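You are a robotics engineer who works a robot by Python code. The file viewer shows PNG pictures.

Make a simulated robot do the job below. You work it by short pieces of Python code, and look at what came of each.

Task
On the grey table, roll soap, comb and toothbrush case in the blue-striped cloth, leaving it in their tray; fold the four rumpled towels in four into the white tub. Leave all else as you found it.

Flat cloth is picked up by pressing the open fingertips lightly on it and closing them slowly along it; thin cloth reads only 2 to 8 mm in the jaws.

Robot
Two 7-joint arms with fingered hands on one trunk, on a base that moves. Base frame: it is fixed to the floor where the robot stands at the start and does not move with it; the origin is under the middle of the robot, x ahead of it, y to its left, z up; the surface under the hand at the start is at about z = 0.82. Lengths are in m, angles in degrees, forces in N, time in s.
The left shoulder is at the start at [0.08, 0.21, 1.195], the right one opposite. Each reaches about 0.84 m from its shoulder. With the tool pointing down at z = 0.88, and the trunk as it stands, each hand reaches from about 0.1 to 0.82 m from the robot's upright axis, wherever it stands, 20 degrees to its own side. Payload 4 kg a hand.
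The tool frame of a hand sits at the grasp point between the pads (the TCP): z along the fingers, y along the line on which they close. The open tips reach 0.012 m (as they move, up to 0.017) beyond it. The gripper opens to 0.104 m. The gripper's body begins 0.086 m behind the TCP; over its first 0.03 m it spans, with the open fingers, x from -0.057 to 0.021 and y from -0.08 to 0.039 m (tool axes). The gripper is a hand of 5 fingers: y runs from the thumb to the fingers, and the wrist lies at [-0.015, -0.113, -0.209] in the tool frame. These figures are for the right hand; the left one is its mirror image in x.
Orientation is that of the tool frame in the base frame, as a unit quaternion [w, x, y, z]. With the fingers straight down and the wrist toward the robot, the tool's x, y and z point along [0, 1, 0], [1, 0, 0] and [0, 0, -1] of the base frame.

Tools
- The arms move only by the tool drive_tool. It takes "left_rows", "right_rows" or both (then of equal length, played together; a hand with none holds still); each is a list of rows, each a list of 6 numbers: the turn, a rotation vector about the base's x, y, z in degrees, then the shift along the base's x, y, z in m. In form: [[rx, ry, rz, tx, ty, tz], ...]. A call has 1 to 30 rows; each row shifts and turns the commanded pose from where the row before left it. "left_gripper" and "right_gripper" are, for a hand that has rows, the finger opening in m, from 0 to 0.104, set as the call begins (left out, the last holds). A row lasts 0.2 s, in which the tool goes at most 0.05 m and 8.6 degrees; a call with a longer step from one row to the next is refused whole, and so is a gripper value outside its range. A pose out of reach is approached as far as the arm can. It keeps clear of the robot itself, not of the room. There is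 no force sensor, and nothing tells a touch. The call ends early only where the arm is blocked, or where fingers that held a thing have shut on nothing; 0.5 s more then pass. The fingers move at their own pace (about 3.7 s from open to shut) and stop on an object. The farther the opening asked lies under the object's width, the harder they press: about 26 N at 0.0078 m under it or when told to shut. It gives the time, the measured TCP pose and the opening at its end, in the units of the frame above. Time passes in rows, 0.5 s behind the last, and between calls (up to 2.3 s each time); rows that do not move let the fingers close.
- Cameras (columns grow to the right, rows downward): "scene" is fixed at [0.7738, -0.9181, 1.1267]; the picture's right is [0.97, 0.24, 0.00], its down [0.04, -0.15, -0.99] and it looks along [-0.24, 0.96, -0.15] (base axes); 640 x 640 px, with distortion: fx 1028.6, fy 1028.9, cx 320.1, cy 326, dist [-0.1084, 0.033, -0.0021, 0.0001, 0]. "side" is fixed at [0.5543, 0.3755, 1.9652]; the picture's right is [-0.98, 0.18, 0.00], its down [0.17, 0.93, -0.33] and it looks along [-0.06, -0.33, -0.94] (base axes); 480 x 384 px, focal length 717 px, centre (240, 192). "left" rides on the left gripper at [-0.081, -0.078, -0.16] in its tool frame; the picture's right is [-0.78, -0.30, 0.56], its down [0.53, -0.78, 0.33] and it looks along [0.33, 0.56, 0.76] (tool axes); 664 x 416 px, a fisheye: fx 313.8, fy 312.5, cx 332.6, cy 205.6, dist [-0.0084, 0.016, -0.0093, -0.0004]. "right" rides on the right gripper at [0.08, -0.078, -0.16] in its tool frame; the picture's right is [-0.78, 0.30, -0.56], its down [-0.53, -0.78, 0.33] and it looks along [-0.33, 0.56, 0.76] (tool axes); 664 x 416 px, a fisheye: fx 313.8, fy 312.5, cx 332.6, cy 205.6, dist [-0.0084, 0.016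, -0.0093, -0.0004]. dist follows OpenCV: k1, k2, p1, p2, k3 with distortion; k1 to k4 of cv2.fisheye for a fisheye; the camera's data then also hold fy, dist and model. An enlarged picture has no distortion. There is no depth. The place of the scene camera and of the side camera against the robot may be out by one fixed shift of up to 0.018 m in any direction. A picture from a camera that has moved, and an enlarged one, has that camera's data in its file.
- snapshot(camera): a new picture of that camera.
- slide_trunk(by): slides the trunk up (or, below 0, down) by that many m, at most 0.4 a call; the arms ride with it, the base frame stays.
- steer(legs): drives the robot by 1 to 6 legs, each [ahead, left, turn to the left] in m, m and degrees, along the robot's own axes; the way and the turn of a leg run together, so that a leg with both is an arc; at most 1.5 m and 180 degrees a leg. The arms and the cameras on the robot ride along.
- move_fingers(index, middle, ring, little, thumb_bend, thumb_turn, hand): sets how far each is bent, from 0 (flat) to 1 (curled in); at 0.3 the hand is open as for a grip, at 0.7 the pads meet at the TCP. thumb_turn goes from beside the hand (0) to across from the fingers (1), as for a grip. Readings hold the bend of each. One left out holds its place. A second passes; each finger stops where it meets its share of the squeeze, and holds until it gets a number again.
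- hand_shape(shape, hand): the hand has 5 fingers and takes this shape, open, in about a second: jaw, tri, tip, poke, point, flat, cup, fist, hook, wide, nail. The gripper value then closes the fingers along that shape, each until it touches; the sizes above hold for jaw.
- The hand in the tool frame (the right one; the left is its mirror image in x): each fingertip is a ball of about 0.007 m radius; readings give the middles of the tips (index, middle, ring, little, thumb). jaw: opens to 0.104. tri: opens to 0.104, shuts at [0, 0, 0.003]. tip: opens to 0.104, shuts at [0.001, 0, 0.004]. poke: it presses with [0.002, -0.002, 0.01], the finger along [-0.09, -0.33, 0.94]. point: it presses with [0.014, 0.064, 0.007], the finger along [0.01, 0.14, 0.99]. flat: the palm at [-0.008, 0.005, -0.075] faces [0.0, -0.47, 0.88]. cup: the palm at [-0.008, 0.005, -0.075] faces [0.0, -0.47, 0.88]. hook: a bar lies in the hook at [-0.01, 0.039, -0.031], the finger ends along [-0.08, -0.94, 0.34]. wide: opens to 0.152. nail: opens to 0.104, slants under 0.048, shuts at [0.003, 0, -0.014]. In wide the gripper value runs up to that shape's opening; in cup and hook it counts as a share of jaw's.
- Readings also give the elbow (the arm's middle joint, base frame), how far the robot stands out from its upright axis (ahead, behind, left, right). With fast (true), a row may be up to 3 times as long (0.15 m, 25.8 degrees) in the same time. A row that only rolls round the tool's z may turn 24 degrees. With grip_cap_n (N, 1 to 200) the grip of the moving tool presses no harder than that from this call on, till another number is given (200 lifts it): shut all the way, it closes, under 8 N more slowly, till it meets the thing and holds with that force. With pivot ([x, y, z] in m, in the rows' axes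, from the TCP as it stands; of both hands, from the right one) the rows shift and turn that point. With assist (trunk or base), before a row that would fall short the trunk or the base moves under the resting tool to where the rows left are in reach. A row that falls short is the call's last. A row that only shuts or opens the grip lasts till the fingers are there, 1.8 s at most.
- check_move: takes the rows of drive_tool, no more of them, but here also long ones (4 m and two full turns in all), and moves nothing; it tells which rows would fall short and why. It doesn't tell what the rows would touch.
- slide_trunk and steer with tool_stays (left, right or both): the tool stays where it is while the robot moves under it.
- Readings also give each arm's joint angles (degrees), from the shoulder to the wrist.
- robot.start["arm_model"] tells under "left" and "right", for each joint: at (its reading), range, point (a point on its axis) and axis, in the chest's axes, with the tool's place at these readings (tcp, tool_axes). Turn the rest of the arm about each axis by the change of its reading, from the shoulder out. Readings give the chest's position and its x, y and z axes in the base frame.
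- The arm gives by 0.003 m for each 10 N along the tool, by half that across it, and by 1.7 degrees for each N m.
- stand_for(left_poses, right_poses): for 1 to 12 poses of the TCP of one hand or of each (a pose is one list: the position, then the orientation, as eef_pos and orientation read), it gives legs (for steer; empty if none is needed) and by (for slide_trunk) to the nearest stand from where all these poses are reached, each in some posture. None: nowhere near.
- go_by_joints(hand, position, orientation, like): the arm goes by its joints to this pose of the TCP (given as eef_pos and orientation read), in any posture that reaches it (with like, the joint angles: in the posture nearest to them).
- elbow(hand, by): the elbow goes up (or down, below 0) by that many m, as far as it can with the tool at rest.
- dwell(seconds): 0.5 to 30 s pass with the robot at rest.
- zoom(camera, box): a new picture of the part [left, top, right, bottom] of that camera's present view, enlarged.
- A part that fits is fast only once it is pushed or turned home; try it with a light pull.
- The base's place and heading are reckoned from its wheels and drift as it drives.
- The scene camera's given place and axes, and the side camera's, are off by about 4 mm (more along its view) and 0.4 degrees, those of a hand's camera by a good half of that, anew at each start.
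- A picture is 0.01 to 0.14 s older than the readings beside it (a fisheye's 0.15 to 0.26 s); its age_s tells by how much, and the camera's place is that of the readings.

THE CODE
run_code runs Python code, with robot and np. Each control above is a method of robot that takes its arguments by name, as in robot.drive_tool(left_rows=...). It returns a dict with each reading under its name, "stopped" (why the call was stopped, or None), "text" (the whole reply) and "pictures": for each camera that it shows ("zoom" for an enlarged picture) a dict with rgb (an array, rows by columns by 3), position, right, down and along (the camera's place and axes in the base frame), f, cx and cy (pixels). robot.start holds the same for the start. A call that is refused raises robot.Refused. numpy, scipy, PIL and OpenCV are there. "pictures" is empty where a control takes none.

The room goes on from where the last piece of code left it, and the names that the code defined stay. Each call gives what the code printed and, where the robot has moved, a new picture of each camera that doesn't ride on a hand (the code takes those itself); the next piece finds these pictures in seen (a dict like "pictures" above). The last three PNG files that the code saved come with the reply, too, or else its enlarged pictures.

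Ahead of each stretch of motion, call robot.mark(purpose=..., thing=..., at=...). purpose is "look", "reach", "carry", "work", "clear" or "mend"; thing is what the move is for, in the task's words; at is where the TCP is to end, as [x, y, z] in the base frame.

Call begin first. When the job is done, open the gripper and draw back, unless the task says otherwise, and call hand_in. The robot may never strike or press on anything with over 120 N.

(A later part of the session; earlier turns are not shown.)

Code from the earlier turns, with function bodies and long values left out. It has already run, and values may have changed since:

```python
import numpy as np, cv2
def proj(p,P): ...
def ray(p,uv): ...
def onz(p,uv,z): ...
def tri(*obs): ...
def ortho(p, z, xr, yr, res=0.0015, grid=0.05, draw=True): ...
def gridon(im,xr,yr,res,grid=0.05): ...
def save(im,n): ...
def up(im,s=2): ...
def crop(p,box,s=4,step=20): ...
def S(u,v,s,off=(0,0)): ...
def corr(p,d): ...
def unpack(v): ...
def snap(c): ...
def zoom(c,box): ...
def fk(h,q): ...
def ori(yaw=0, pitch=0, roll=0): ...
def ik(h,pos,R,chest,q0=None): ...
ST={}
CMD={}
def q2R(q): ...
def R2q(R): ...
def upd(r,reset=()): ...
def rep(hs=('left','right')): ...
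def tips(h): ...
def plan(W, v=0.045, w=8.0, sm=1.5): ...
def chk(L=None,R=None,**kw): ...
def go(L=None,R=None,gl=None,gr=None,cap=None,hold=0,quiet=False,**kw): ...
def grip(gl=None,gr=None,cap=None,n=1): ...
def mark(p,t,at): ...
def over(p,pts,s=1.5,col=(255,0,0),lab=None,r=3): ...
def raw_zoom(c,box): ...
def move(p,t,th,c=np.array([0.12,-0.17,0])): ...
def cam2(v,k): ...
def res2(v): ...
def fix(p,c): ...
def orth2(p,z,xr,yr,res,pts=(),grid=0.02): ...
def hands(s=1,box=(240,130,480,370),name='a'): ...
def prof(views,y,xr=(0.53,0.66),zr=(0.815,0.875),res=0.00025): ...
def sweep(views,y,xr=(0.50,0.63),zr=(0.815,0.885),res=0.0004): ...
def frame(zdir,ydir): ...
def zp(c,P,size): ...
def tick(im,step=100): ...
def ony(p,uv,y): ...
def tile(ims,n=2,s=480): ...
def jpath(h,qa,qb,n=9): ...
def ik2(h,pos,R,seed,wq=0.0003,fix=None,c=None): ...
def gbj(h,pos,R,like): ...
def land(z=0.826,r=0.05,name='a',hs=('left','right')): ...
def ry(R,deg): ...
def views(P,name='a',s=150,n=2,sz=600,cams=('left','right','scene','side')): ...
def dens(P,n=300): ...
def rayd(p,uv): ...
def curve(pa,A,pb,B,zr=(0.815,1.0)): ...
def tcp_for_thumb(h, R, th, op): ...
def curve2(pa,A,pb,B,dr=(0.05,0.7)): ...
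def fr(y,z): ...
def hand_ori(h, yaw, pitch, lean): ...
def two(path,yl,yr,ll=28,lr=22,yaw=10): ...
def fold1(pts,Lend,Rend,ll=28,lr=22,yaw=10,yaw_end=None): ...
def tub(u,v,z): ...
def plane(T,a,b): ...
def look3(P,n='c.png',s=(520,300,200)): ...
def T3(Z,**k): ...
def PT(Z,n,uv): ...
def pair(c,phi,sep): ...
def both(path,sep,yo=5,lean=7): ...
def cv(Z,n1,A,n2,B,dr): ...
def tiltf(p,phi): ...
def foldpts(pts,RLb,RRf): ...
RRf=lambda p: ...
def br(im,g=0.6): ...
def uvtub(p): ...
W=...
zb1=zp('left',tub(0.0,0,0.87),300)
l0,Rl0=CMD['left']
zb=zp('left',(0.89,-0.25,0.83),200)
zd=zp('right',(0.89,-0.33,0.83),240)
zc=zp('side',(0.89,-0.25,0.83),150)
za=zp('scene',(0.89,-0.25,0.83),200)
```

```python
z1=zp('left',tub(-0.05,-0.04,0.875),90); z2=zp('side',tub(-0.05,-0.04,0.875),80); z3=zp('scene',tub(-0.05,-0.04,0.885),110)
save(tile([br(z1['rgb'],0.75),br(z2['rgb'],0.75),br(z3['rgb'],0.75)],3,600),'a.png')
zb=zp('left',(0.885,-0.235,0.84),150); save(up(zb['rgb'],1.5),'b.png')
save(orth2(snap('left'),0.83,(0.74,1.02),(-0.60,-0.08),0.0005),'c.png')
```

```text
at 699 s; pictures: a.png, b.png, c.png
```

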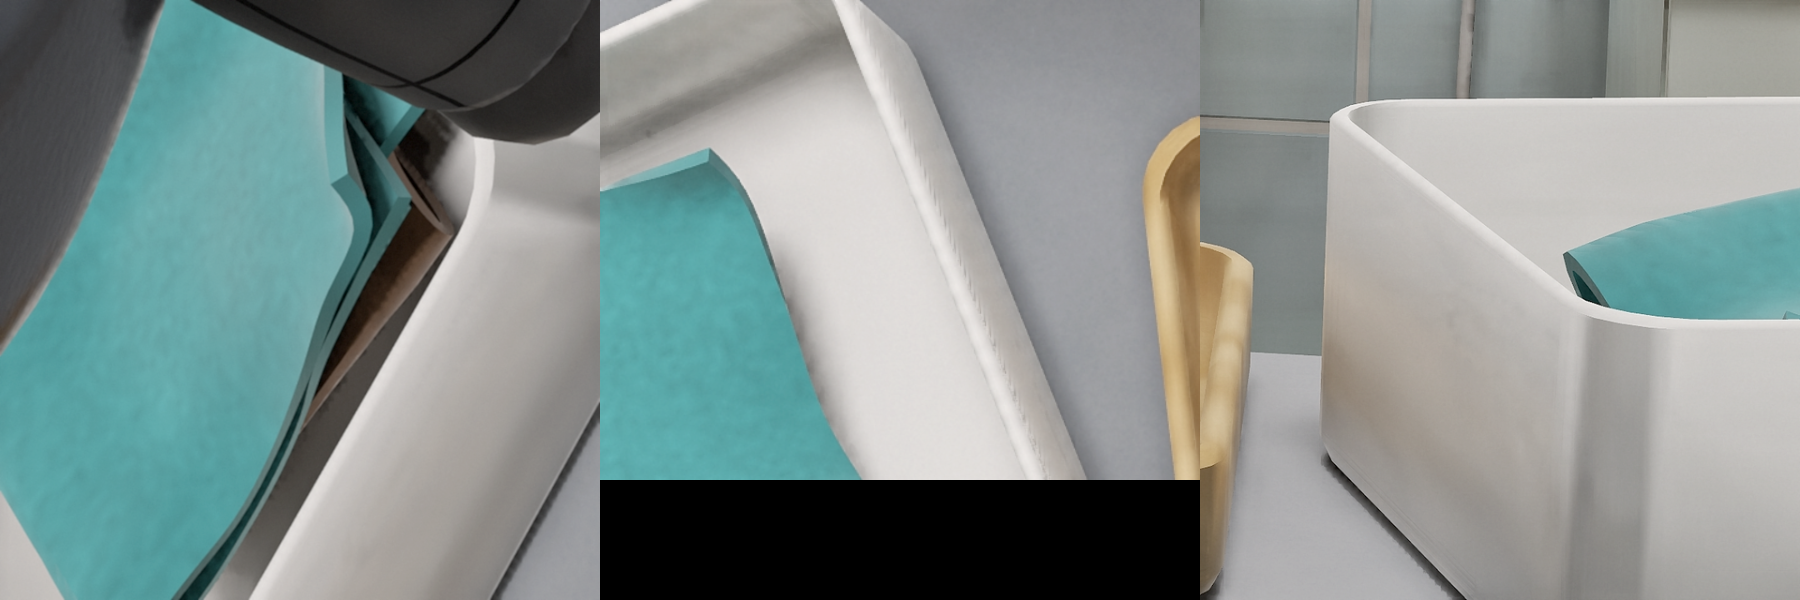

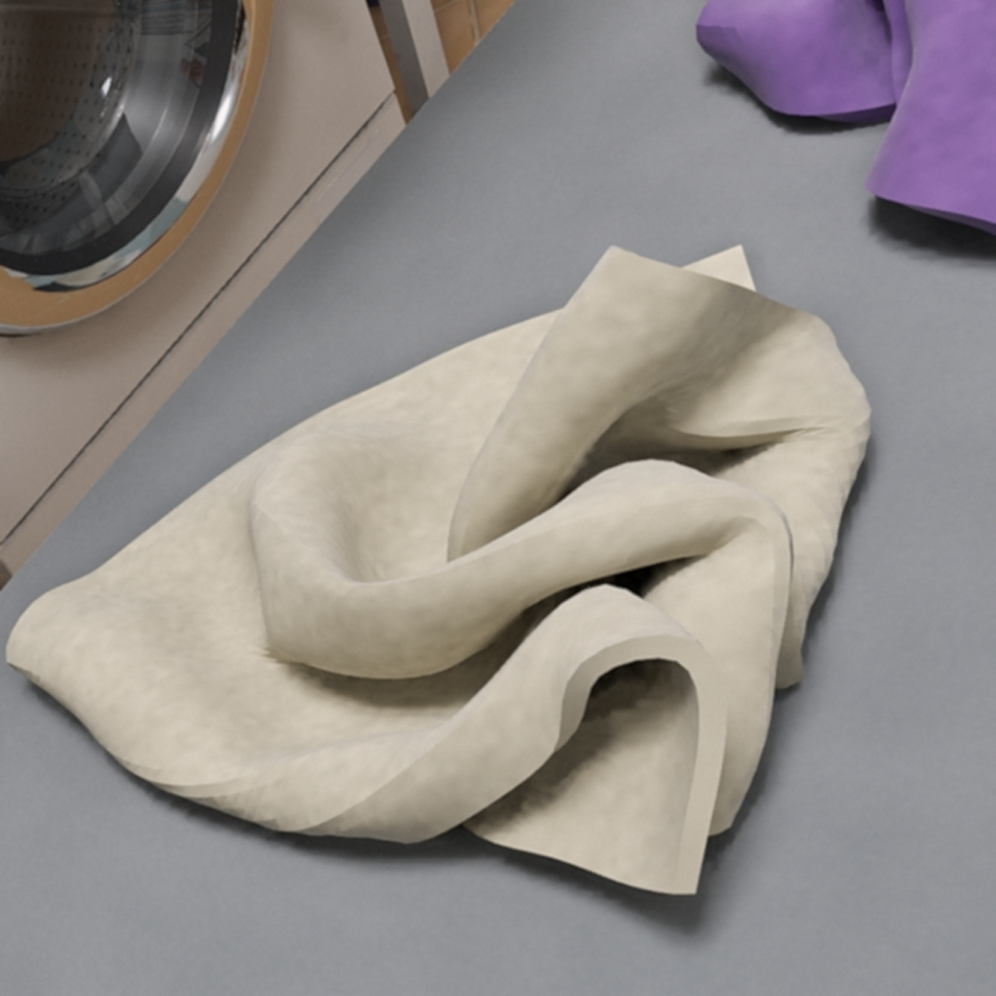

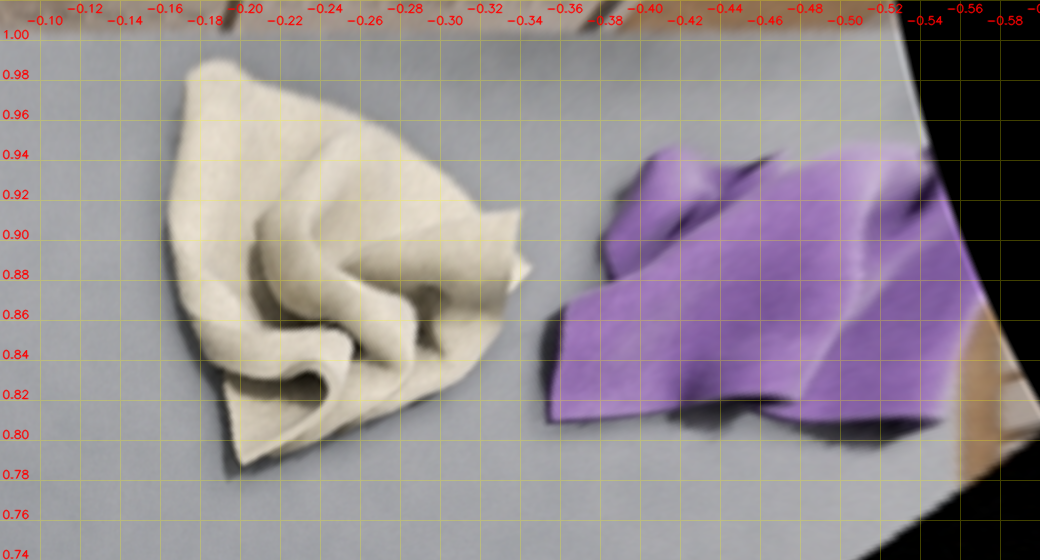

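```python
Z=look3((0.805,-0.21,0.845),s=(130,70,70))
```

```text
at 699 s; pictures: c.png
```

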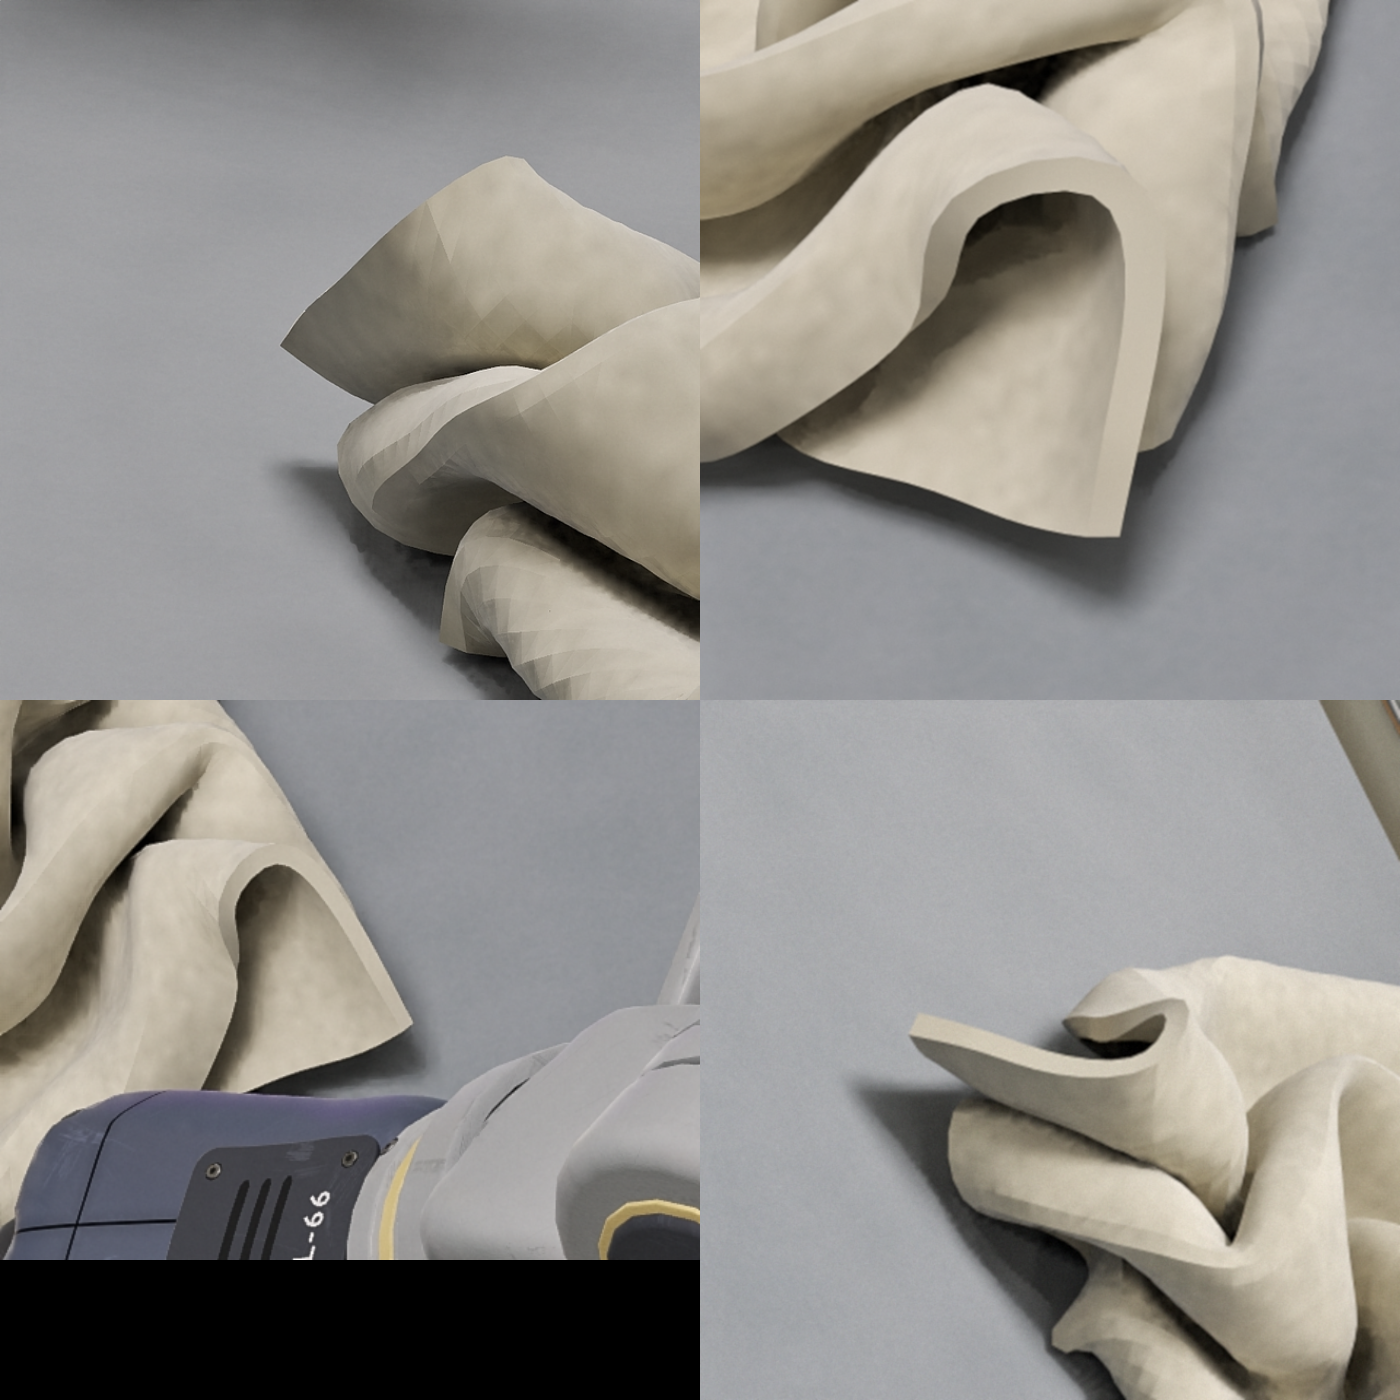

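```python
K=T3(Z,a=(281,346),b=(1120,536),c=(412,1024),d=(909,1036))
print('upper edge (outer side)'); cv(Z,'c',[(392,990),(365,945),(340,900),(310,862),(280,843),(245,855),(220,905)],'a',[(281,346),(310,305),(370,250),(430,200),(480,168),(510,156),(525,162)],(1.05,1.3))
print('upper edge via right'); cv(Z,'c',[(392,990),(365,945),(340,900),(310,862),(280,843)],'d',[(909,1036),(960,1052),(1030,1070),(1100,1078),(1150,1070),(1180,1040),(1187,1015)],(1.05,1.3))
print('lower edge'); cv(Z,'b',[(1040,525),(950,493),(860,470),(790,445)],'c',[(412,1024),(380,1042),(310,1064),(240,1091)],(0.3,0.6))
print('fold'); T3(Z,a=(345,470),b=(1165,440),d=(950,1150)); T3(Z,a=(540,372),b=(1245,60),d=(1230,1245))
```

```text
[ 0.7838 -0.1983  0.8382] [0.0011 0.0004 0.001  0.0014]
upper edge (outer side)
(268.8, 198.85714285714286) [ 0.7864 -0.205   0.8442] 0.1
(250.28571428571428, 168.0) [ 0.7895 -0.2126  0.852 ] 0.6
(233.14285714285714, 137.14285714285714) [ 0.7924 -0.2207  0.8585] 0.5
(212.57142857142858, 111.08571428571429) [ 0.7964 -0.2271  0.8653] 0.7
(192.0, 98.05714285714286) [ 0.801  -0.2296  0.871 ] 1.0
(168.0, 106.28571428571429) [ 0.8075 -0.2257  0.8754] 0.2
(150.85714285714286, 140.57142857142858) [ 0.8138 -0.2153  0.8749] 0.4
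upper edge via right
(268.8, 198.85714285714286) [ 0.7866 -0.2054  0.8436] 0.1
(250.28571428571428, 168.0) [ 0.7898 -0.2133  0.8508] 0.7
(233.14285714285714, 137.14285714285714) [ 0.7924 -0.2207  0.8585] 0.6
(212.57142857142858, 111.08571428571429) [ 0.7961 -0.2264  0.8666] 0.9
(192.0, 98.05714285714286) [ 0.8002 -0.2275  0.8747] 0.5
lower edge
(322.51428571428573, 498.0) [ 0.7809 -0.1861  0.8631] 0.0
(237.14285714285717, 467.6457142857143) [ 0.799  -0.1894  0.8489] 0.1
(151.77142857142857, 445.8285714285715) [ 0.8084 -0.1852  0.8533] 0.1
(85.37142857142858, 422.11428571428576) [ 0.8189 -0.184   0.8526] 2.7
fold
[ 0.7926 -0.2156  0.8284] [0.0013 0.0009 0.001 ]
[ 0.8122 -0.2559  0.8591] [0.0046 0.0062 0.0019]
at 699 s; pictures: none, as the robot has not moved
```

```python
RR=hand_ori('right',78,22,-42); print(RR.apply(np.eye(3)).round(2))
Pk=np.array([0.7995,-0.2095,0.848])
G=Pk-RR.apply([0,0,0.003])
Gopen=G+RR.apply([0,0.006,0])
pre=Gopen-RR.apply([0,0,0.05]); print(G,pre)
W=[((0.67,-0.32,0.94),hand_ori('right',62,14,-22)),(pre,RR)]
chk(R=W+[(Gopen,RR)],v=0.03,w=7)
print(ik2('right',G,RR,ST['right_joint angles']))
print('cam',G+RR.apply([0.08,-0.078,-0.16]),'wrist',G+RR.apply([-0.015,-0.113,-0.209]))
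```

```text
[[-0.67  0.4  -0.62]
 [ 0.19  0.91  0.37]
 [ 0.71  0.13 -0.69]]
[ 0.79736283 -0.20989955  0.8500671 ] [ 0.76290005 -0.21111719  0.88676633]
14 rows: every row is in reach
right fingertips at the last pose, as now bent (base frame): [[0.801, -0.182, 0.855], [0.812, -0.188, 0.865], [0.821, -0.195, 0.879], [0.822, -0.2, 0.897], [0.796, -0.223, 0.843]]
(array([ 26.8317271 ,  43.21330896, -63.16725478,  61.068341  ,
        88.22132644, -23.32984963, -95.27275352]), np.float64(5.673305922063738e-05), array([ 0.36894456, -0.48343254,  0.96944864]))
cam [ 0.61436124 -0.26997353  0.88146032] wrist [ 0.63681223 -0.34621253  0.96105032]
at 699 s; pictures: scene, side
```

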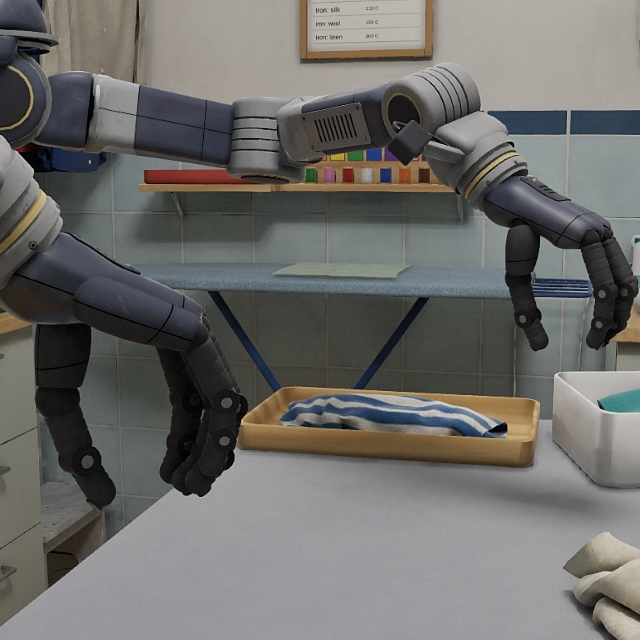

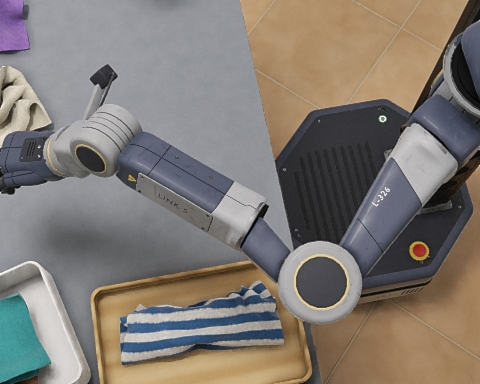

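```python
pre=Gopen-np.array([0.04,0.007,-0.02])
mark('reach','cream towel',G)
go(R=[((0.66,-0.32,0.935),hand_ori('right',64,14,-24)),(pre,RR)],v=0.03,w=7,gr=0.026)
Z=look3((0.785,-0.21,0.85),s=(130,70,70)); print(tips('right').round(4))
```

```text
right [ 0.7585 -0.2106  0.873 ] err mm [-0.   0.9  0.7] deg [-0.  -0.1 -0.1] open 0.0277 q [39, 46, -78, 76, 74, -20, -73] elb [0.352, -0.524, 0.981]
[[ 0.761  -0.1898  0.8739]
 [ 0.7728 -0.1971  0.8848]
 [ 0.7811 -0.2026  0.8981]
 [ 0.7824 -0.2081  0.9158]
 [ 0.7567 -0.2294  0.8629]]
at 702 s; pictures: scene, side, c.png
```

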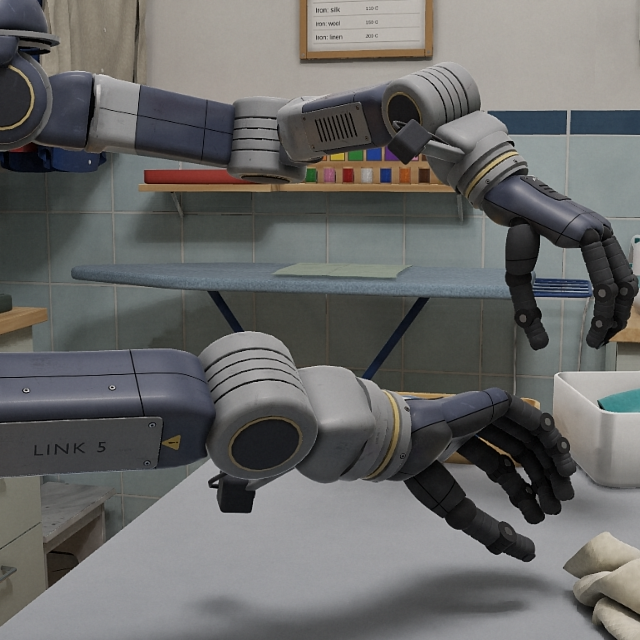

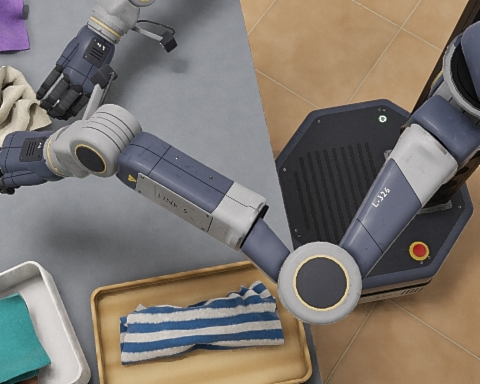

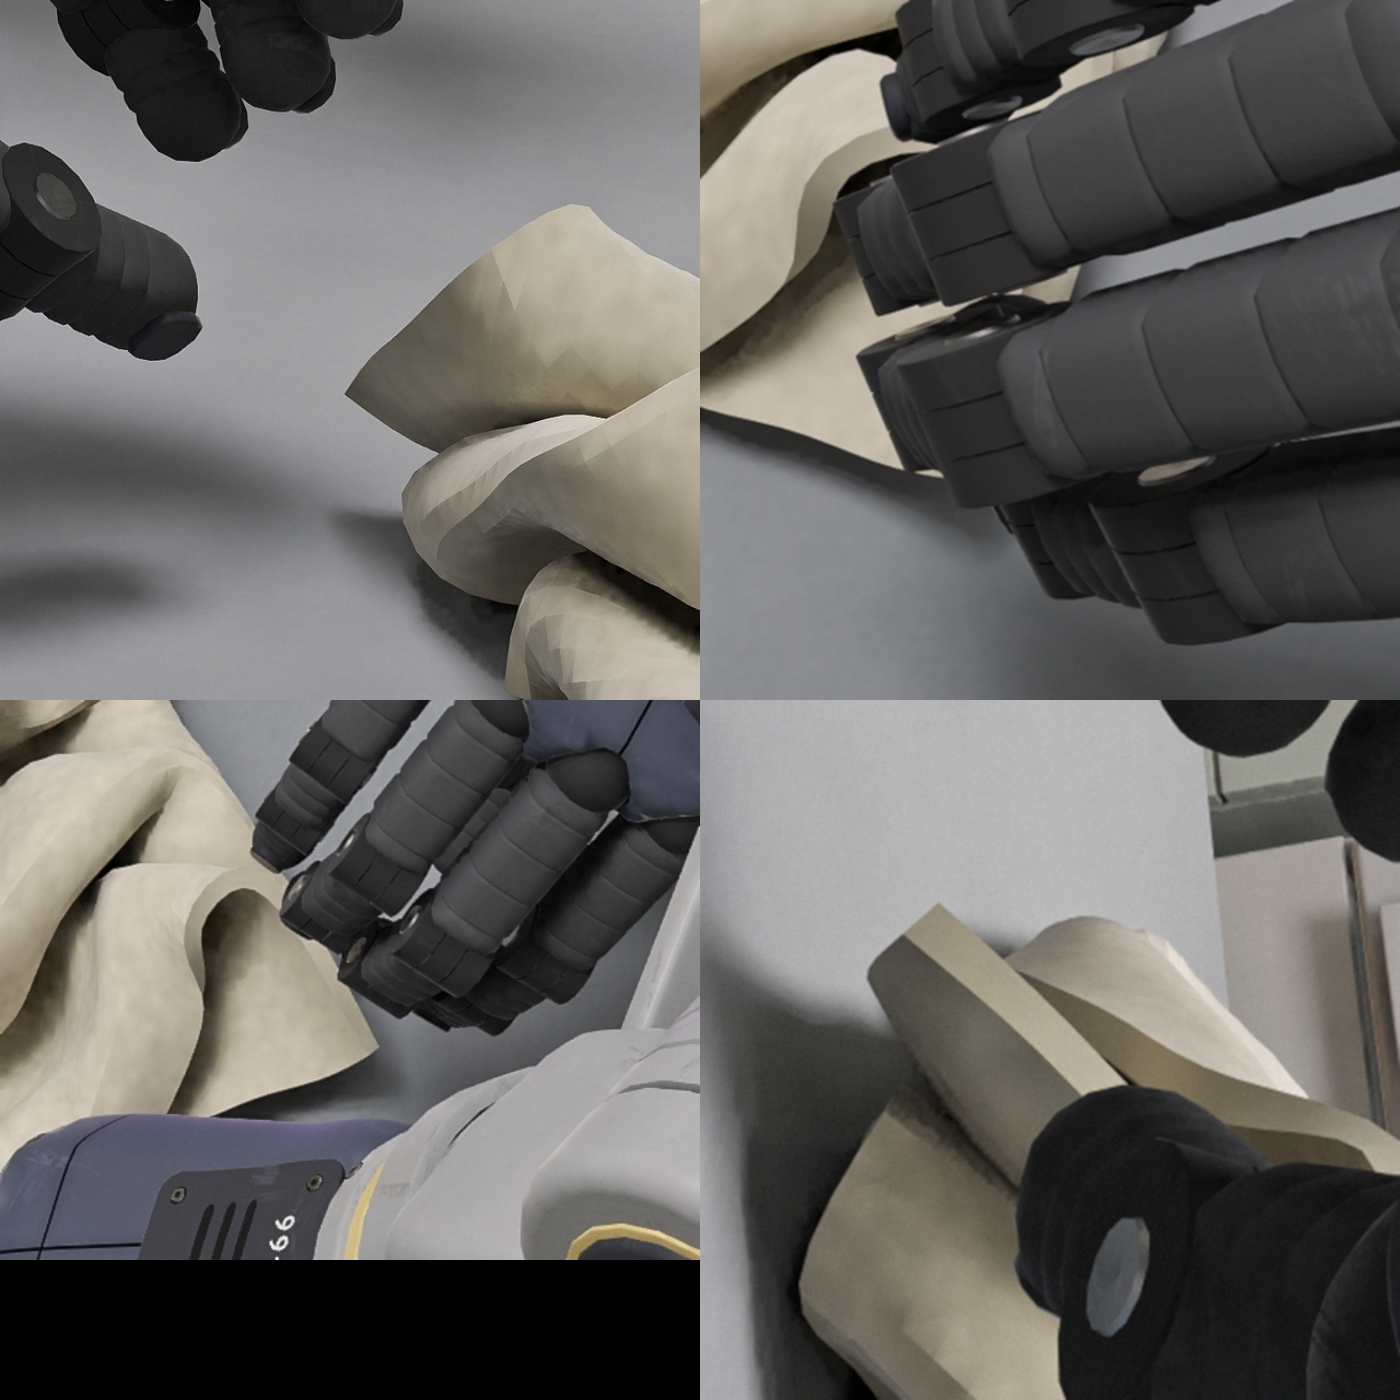

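```python
Gopen=G+RR.apply([0,0.004,0])
go(R=[(Gopen+[-0.018,-0.003,0.005],RR),(Gopen+[0,0,0.001],RR)],v=0.01)
Z=look3((0.795,-0.21,0.85),s=(130,70,70)); print(tips('right').round(4))
```

```text
right [ 0.7975 -0.2054  0.8531] err mm [-0.6  0.9  0.5] deg [-0.  0. -0.] open 0.0277 q [29, 47, -71, 62, 92, -19, -92] elb [0.377, -0.498, 0.984]
[[ 0.8    -0.1846  0.854 ]
 [ 0.8119 -0.1919  0.8649]
 [ 0.8201 -0.1974  0.8781]
 [ 0.8215 -0.2029  0.8959]
 [ 0.7957 -0.2242  0.843 ]]
at 704 s; pictures: scene, side, c.png
```

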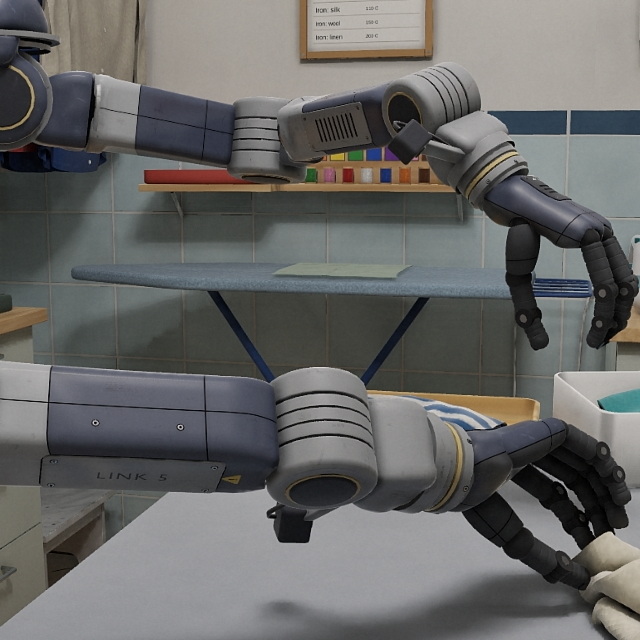

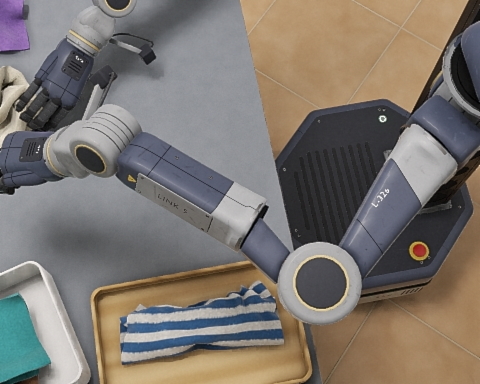

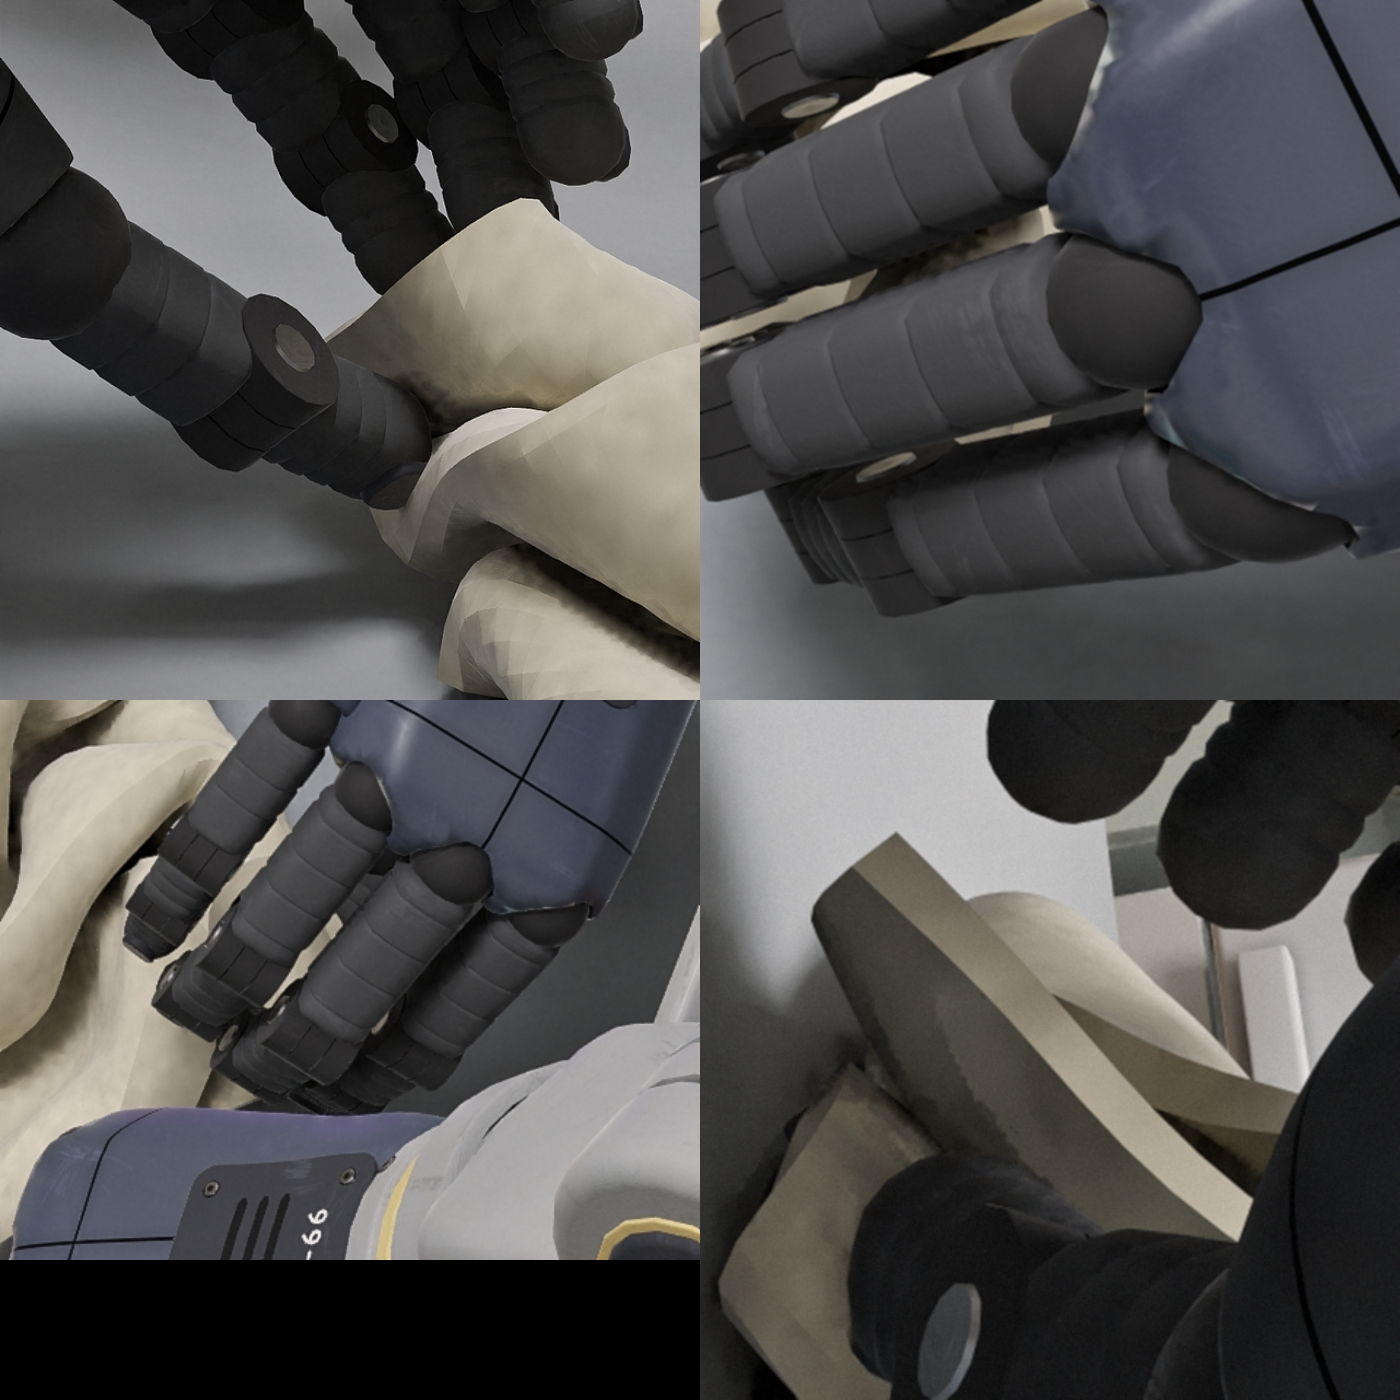

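```python
go(R=[(G+RR.apply([0,0.001,0.001]),RR)],v=0.002,gr=0.0,cap=14,hold=8)
mark('carry','cream towel',(0.67,-0.25,1.115))
go(R=[(G+[-0.012,0,0.035],RR)],v=0.012)
Z=look3((0.795,-0.21,0.87),s=(200,130,110)); print(ST['right_fingertips'])
```

```text
right [ 0.7976 -0.2079  0.8509] err mm [-0.7  1.   1.1] deg [-0.  0. -0.] open 0.0 q [29, 46, -71, 62, 93, -20, -94] elb [0.375, -0.497, 0.982]
right [ 0.7846 -0.2094  0.8855] err mm [-0.8  0.5  0.4] deg [-0.  0. -0.] open 0.0 q [34, 51, -78, 71, 82, -18, -75] elb [0.378, -0.524, 1.003]
[[0.0021, 0.0037, 0.0042], [-0.0122, 0.001, 0.004], [-0.0279, -0.0002, 0.0004], [-0.0414, 0.0024, -0.0121], [-0.0008, -0.0103, 0.0027]]
at 709 s; pictures: scene, side, c.png
```

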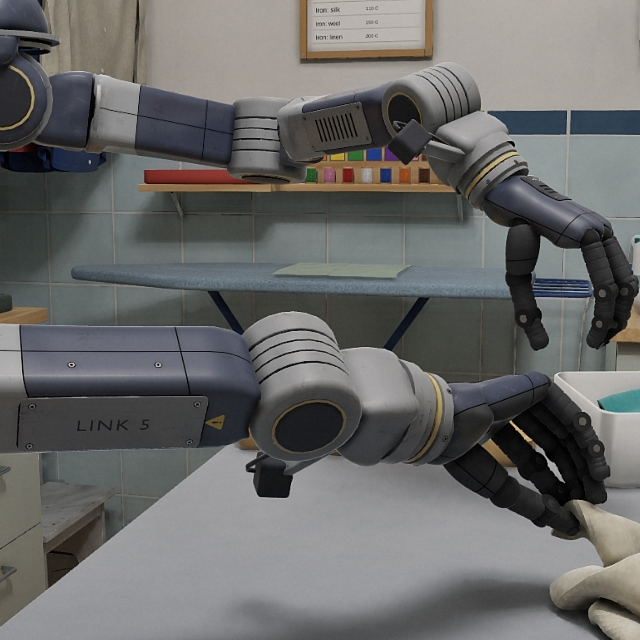

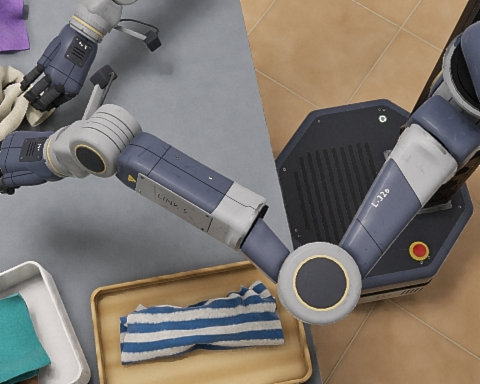

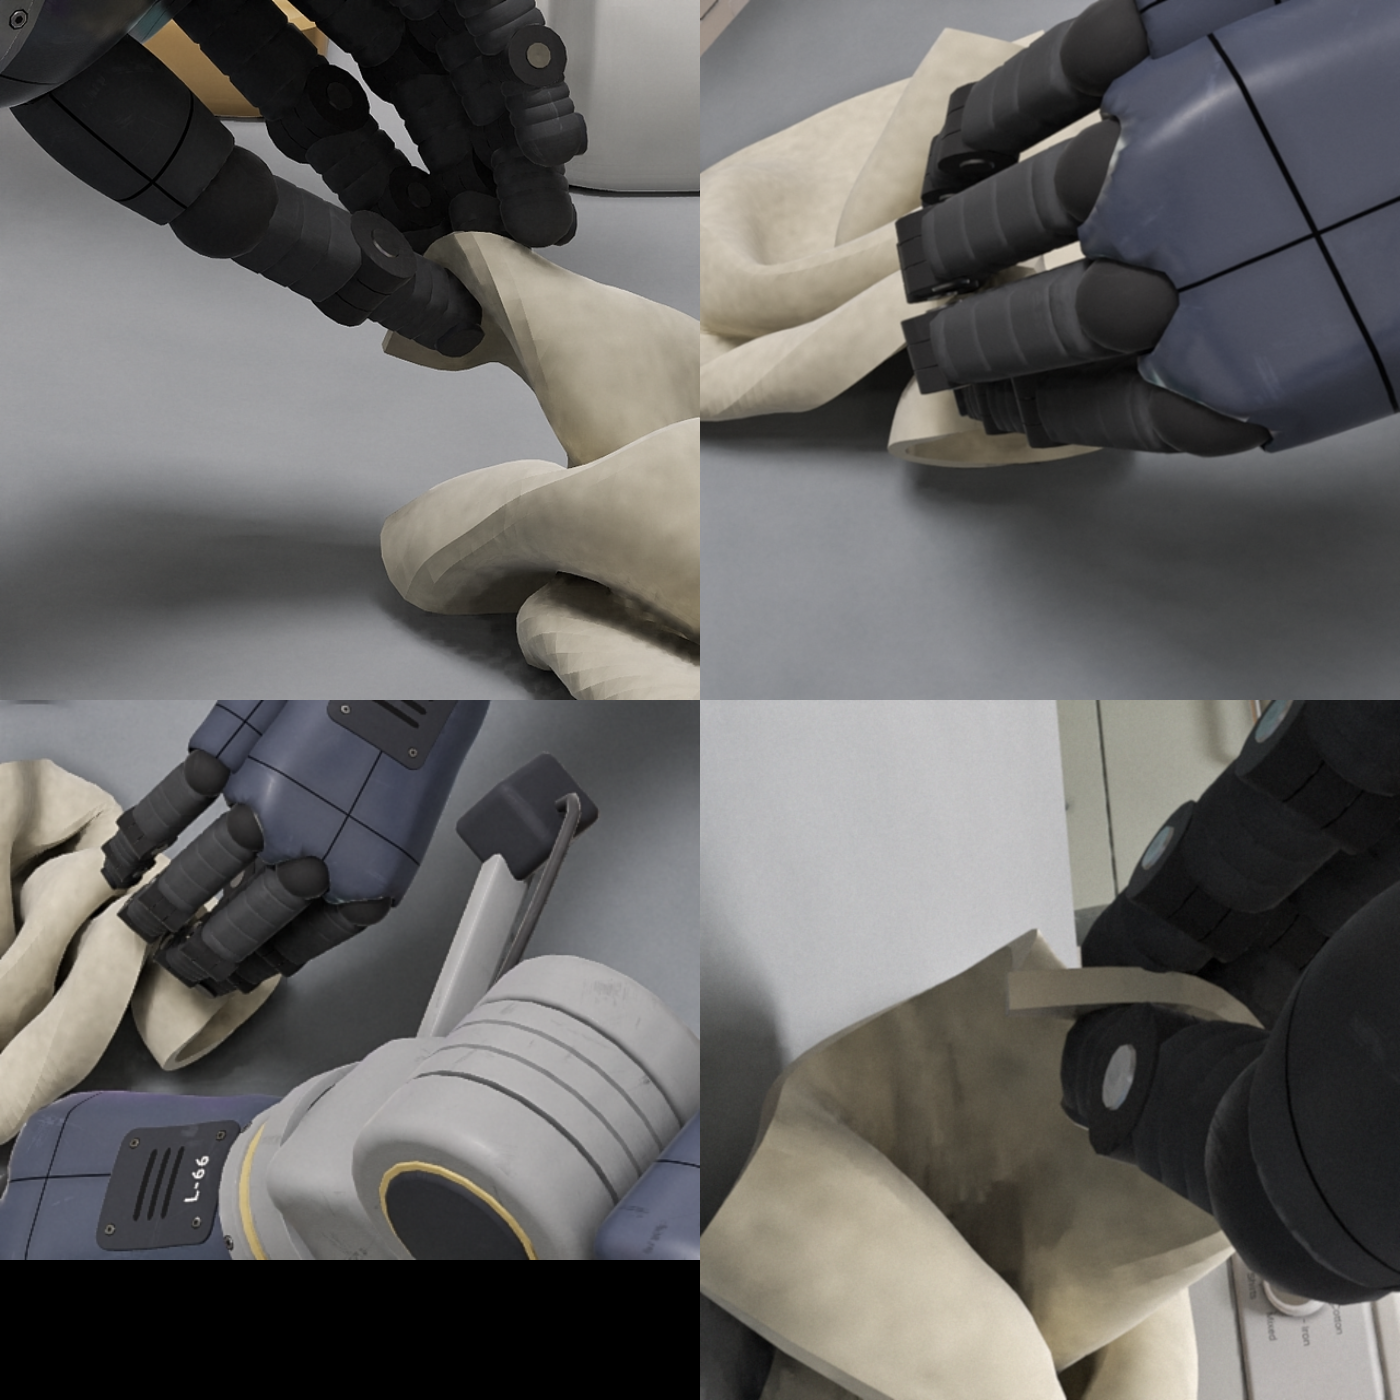

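```python
R=[((0.745,-0.225,0.98),hand_ori('right',62,14,-25)),((0.69,-0.245,1.07),hand_ori('right',38,8,-5)),((0.66,-0.25,1.12),hand_ori('right',20,5,10))]
L=[((0.72,0.0,1.0),hand_ori('left',20,8,10)),((0.66,0.03,1.0),hand_ori('left',20,8,22)),((0.62,0.03,0.99),hand_ori('left',18,6,32))]
chk(L=L,R=R,v=0.025,w=7)
go(L=L,R=R,v=0.022,w=6,hold=3,cap=20)
Z=look3((0.67,-0.24,0.96),s=(520,280,200))
```

```text
14 rows: every row is in reach
left fingertips at the last pose, as now bent (base frame): [[0.641, 0.013, 0.993], [0.646, 0.027, 0.984], [0.652, 0.041, 0.979], [0.66, 0.059, 0.982], [0.595, 0.034, 0.986]]
right fingertips at the last pose, as now bent (base frame): [[0.662, -0.245, 1.118], [0.665, -0.259, 1.115], [0.669, -0.275, 1.116], [0.676, -0.29, 1.126], [0.65, -0.253, 1.117]]
left [0.6193 0.0281 0.9908] err mm [-0.7 -1.9  0.8] deg [-0.4  0.1 -0.2] open 0.0339 q [71, 66, -78, 98, 94, -59, 8] elb [0.268, 0.306, 1.066]
right [ 0.6592 -0.2487  1.1213] err mm [-0.8  1.3  1.3] deg [-0.   0.1 -0. ] open 0.0 q [31, 78, -51, 95, 63, -89, 33] elb [0.439, -0.542, 1.121]
at 714 s; pictures: scene, side, c.png
```

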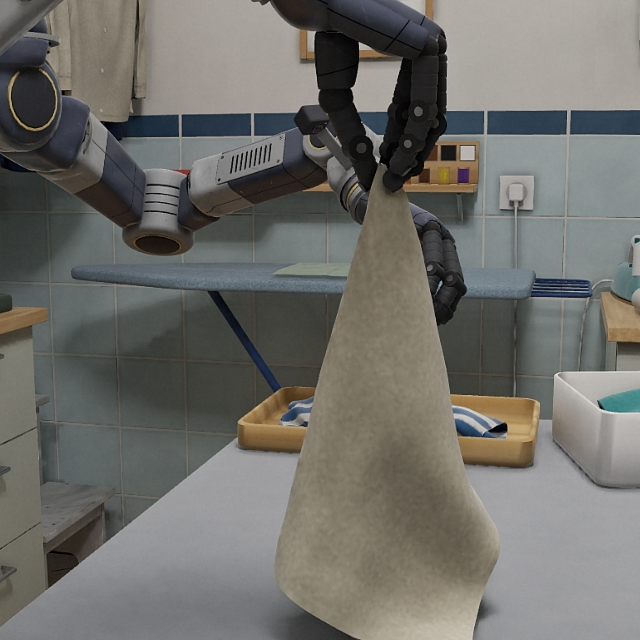

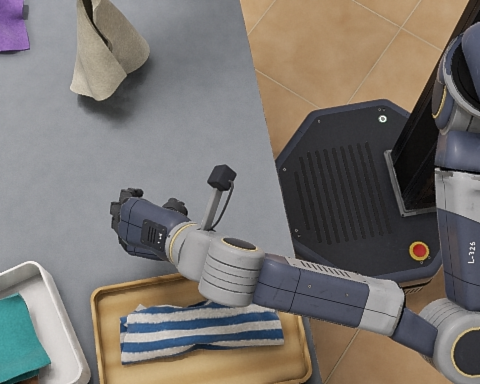

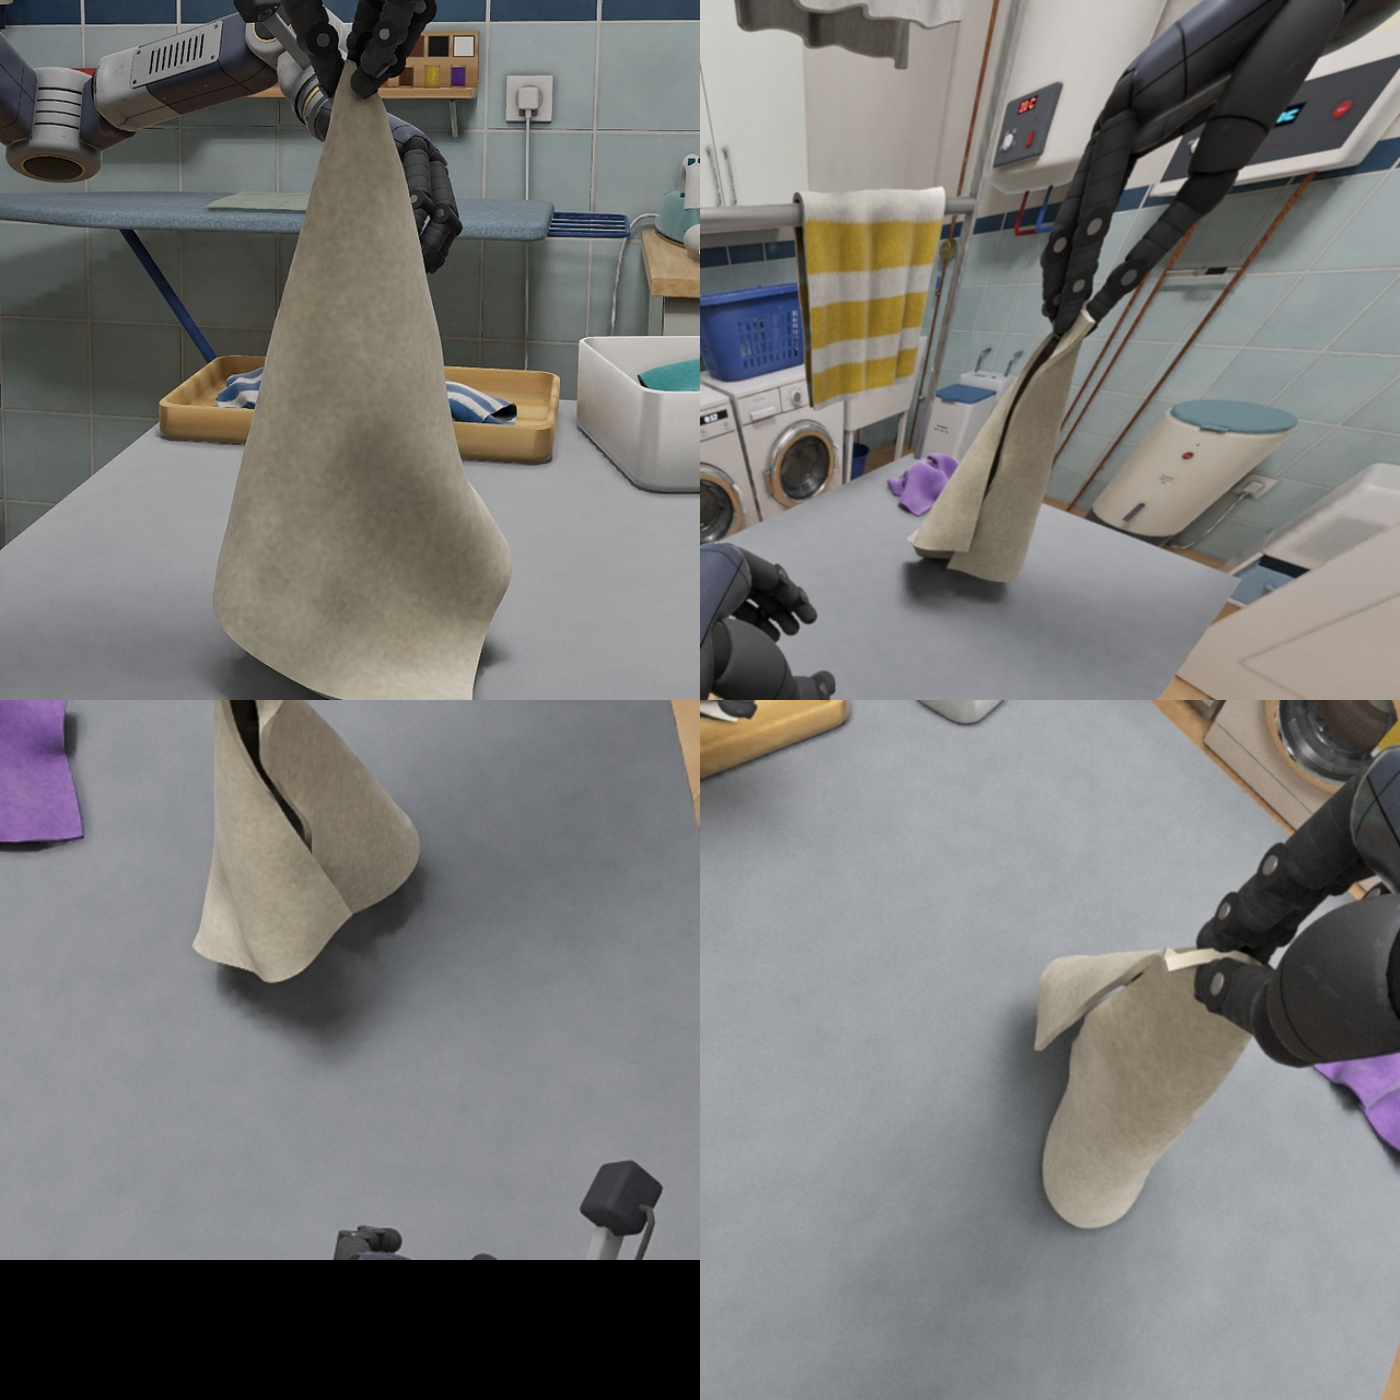

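```python
R=[((0.655,-0.25,1.135),hand_ori('right',-12,5,26)),((0.65,-0.245,1.135),hand_ori('right',-42,5,40)),((0.65,-0.225,1.122),hand_ori('right',-42,5,40))]
chk(R=R,v=0.015,w=6)
mark('work','cream towel',R[-1][0])
go(R=R,v=0.012,w=6,hold=4)
Z=look3((0.65,-0.21,0.95),s=(480,260,180))
```

```text
15 rows: every row is in reach
right fingertips at the last pose, as now bent (base frame): [[0.656, -0.22, 1.123], [0.649, -0.228, 1.114], [0.636, -0.241, 1.105], [0.625, -0.256, 1.105], [0.644, -0.216, 1.12]]
right [ 0.6497 -0.224   1.1226] err mm [-0.3  1.   0.6] deg [-0.1  0.   0.2] open 0.0 q [21, 71, -59, 114, 22, -108, 110] elb [0.455, -0.494, 1.09]
at 721 s; pictures: scene, side, c.png
```

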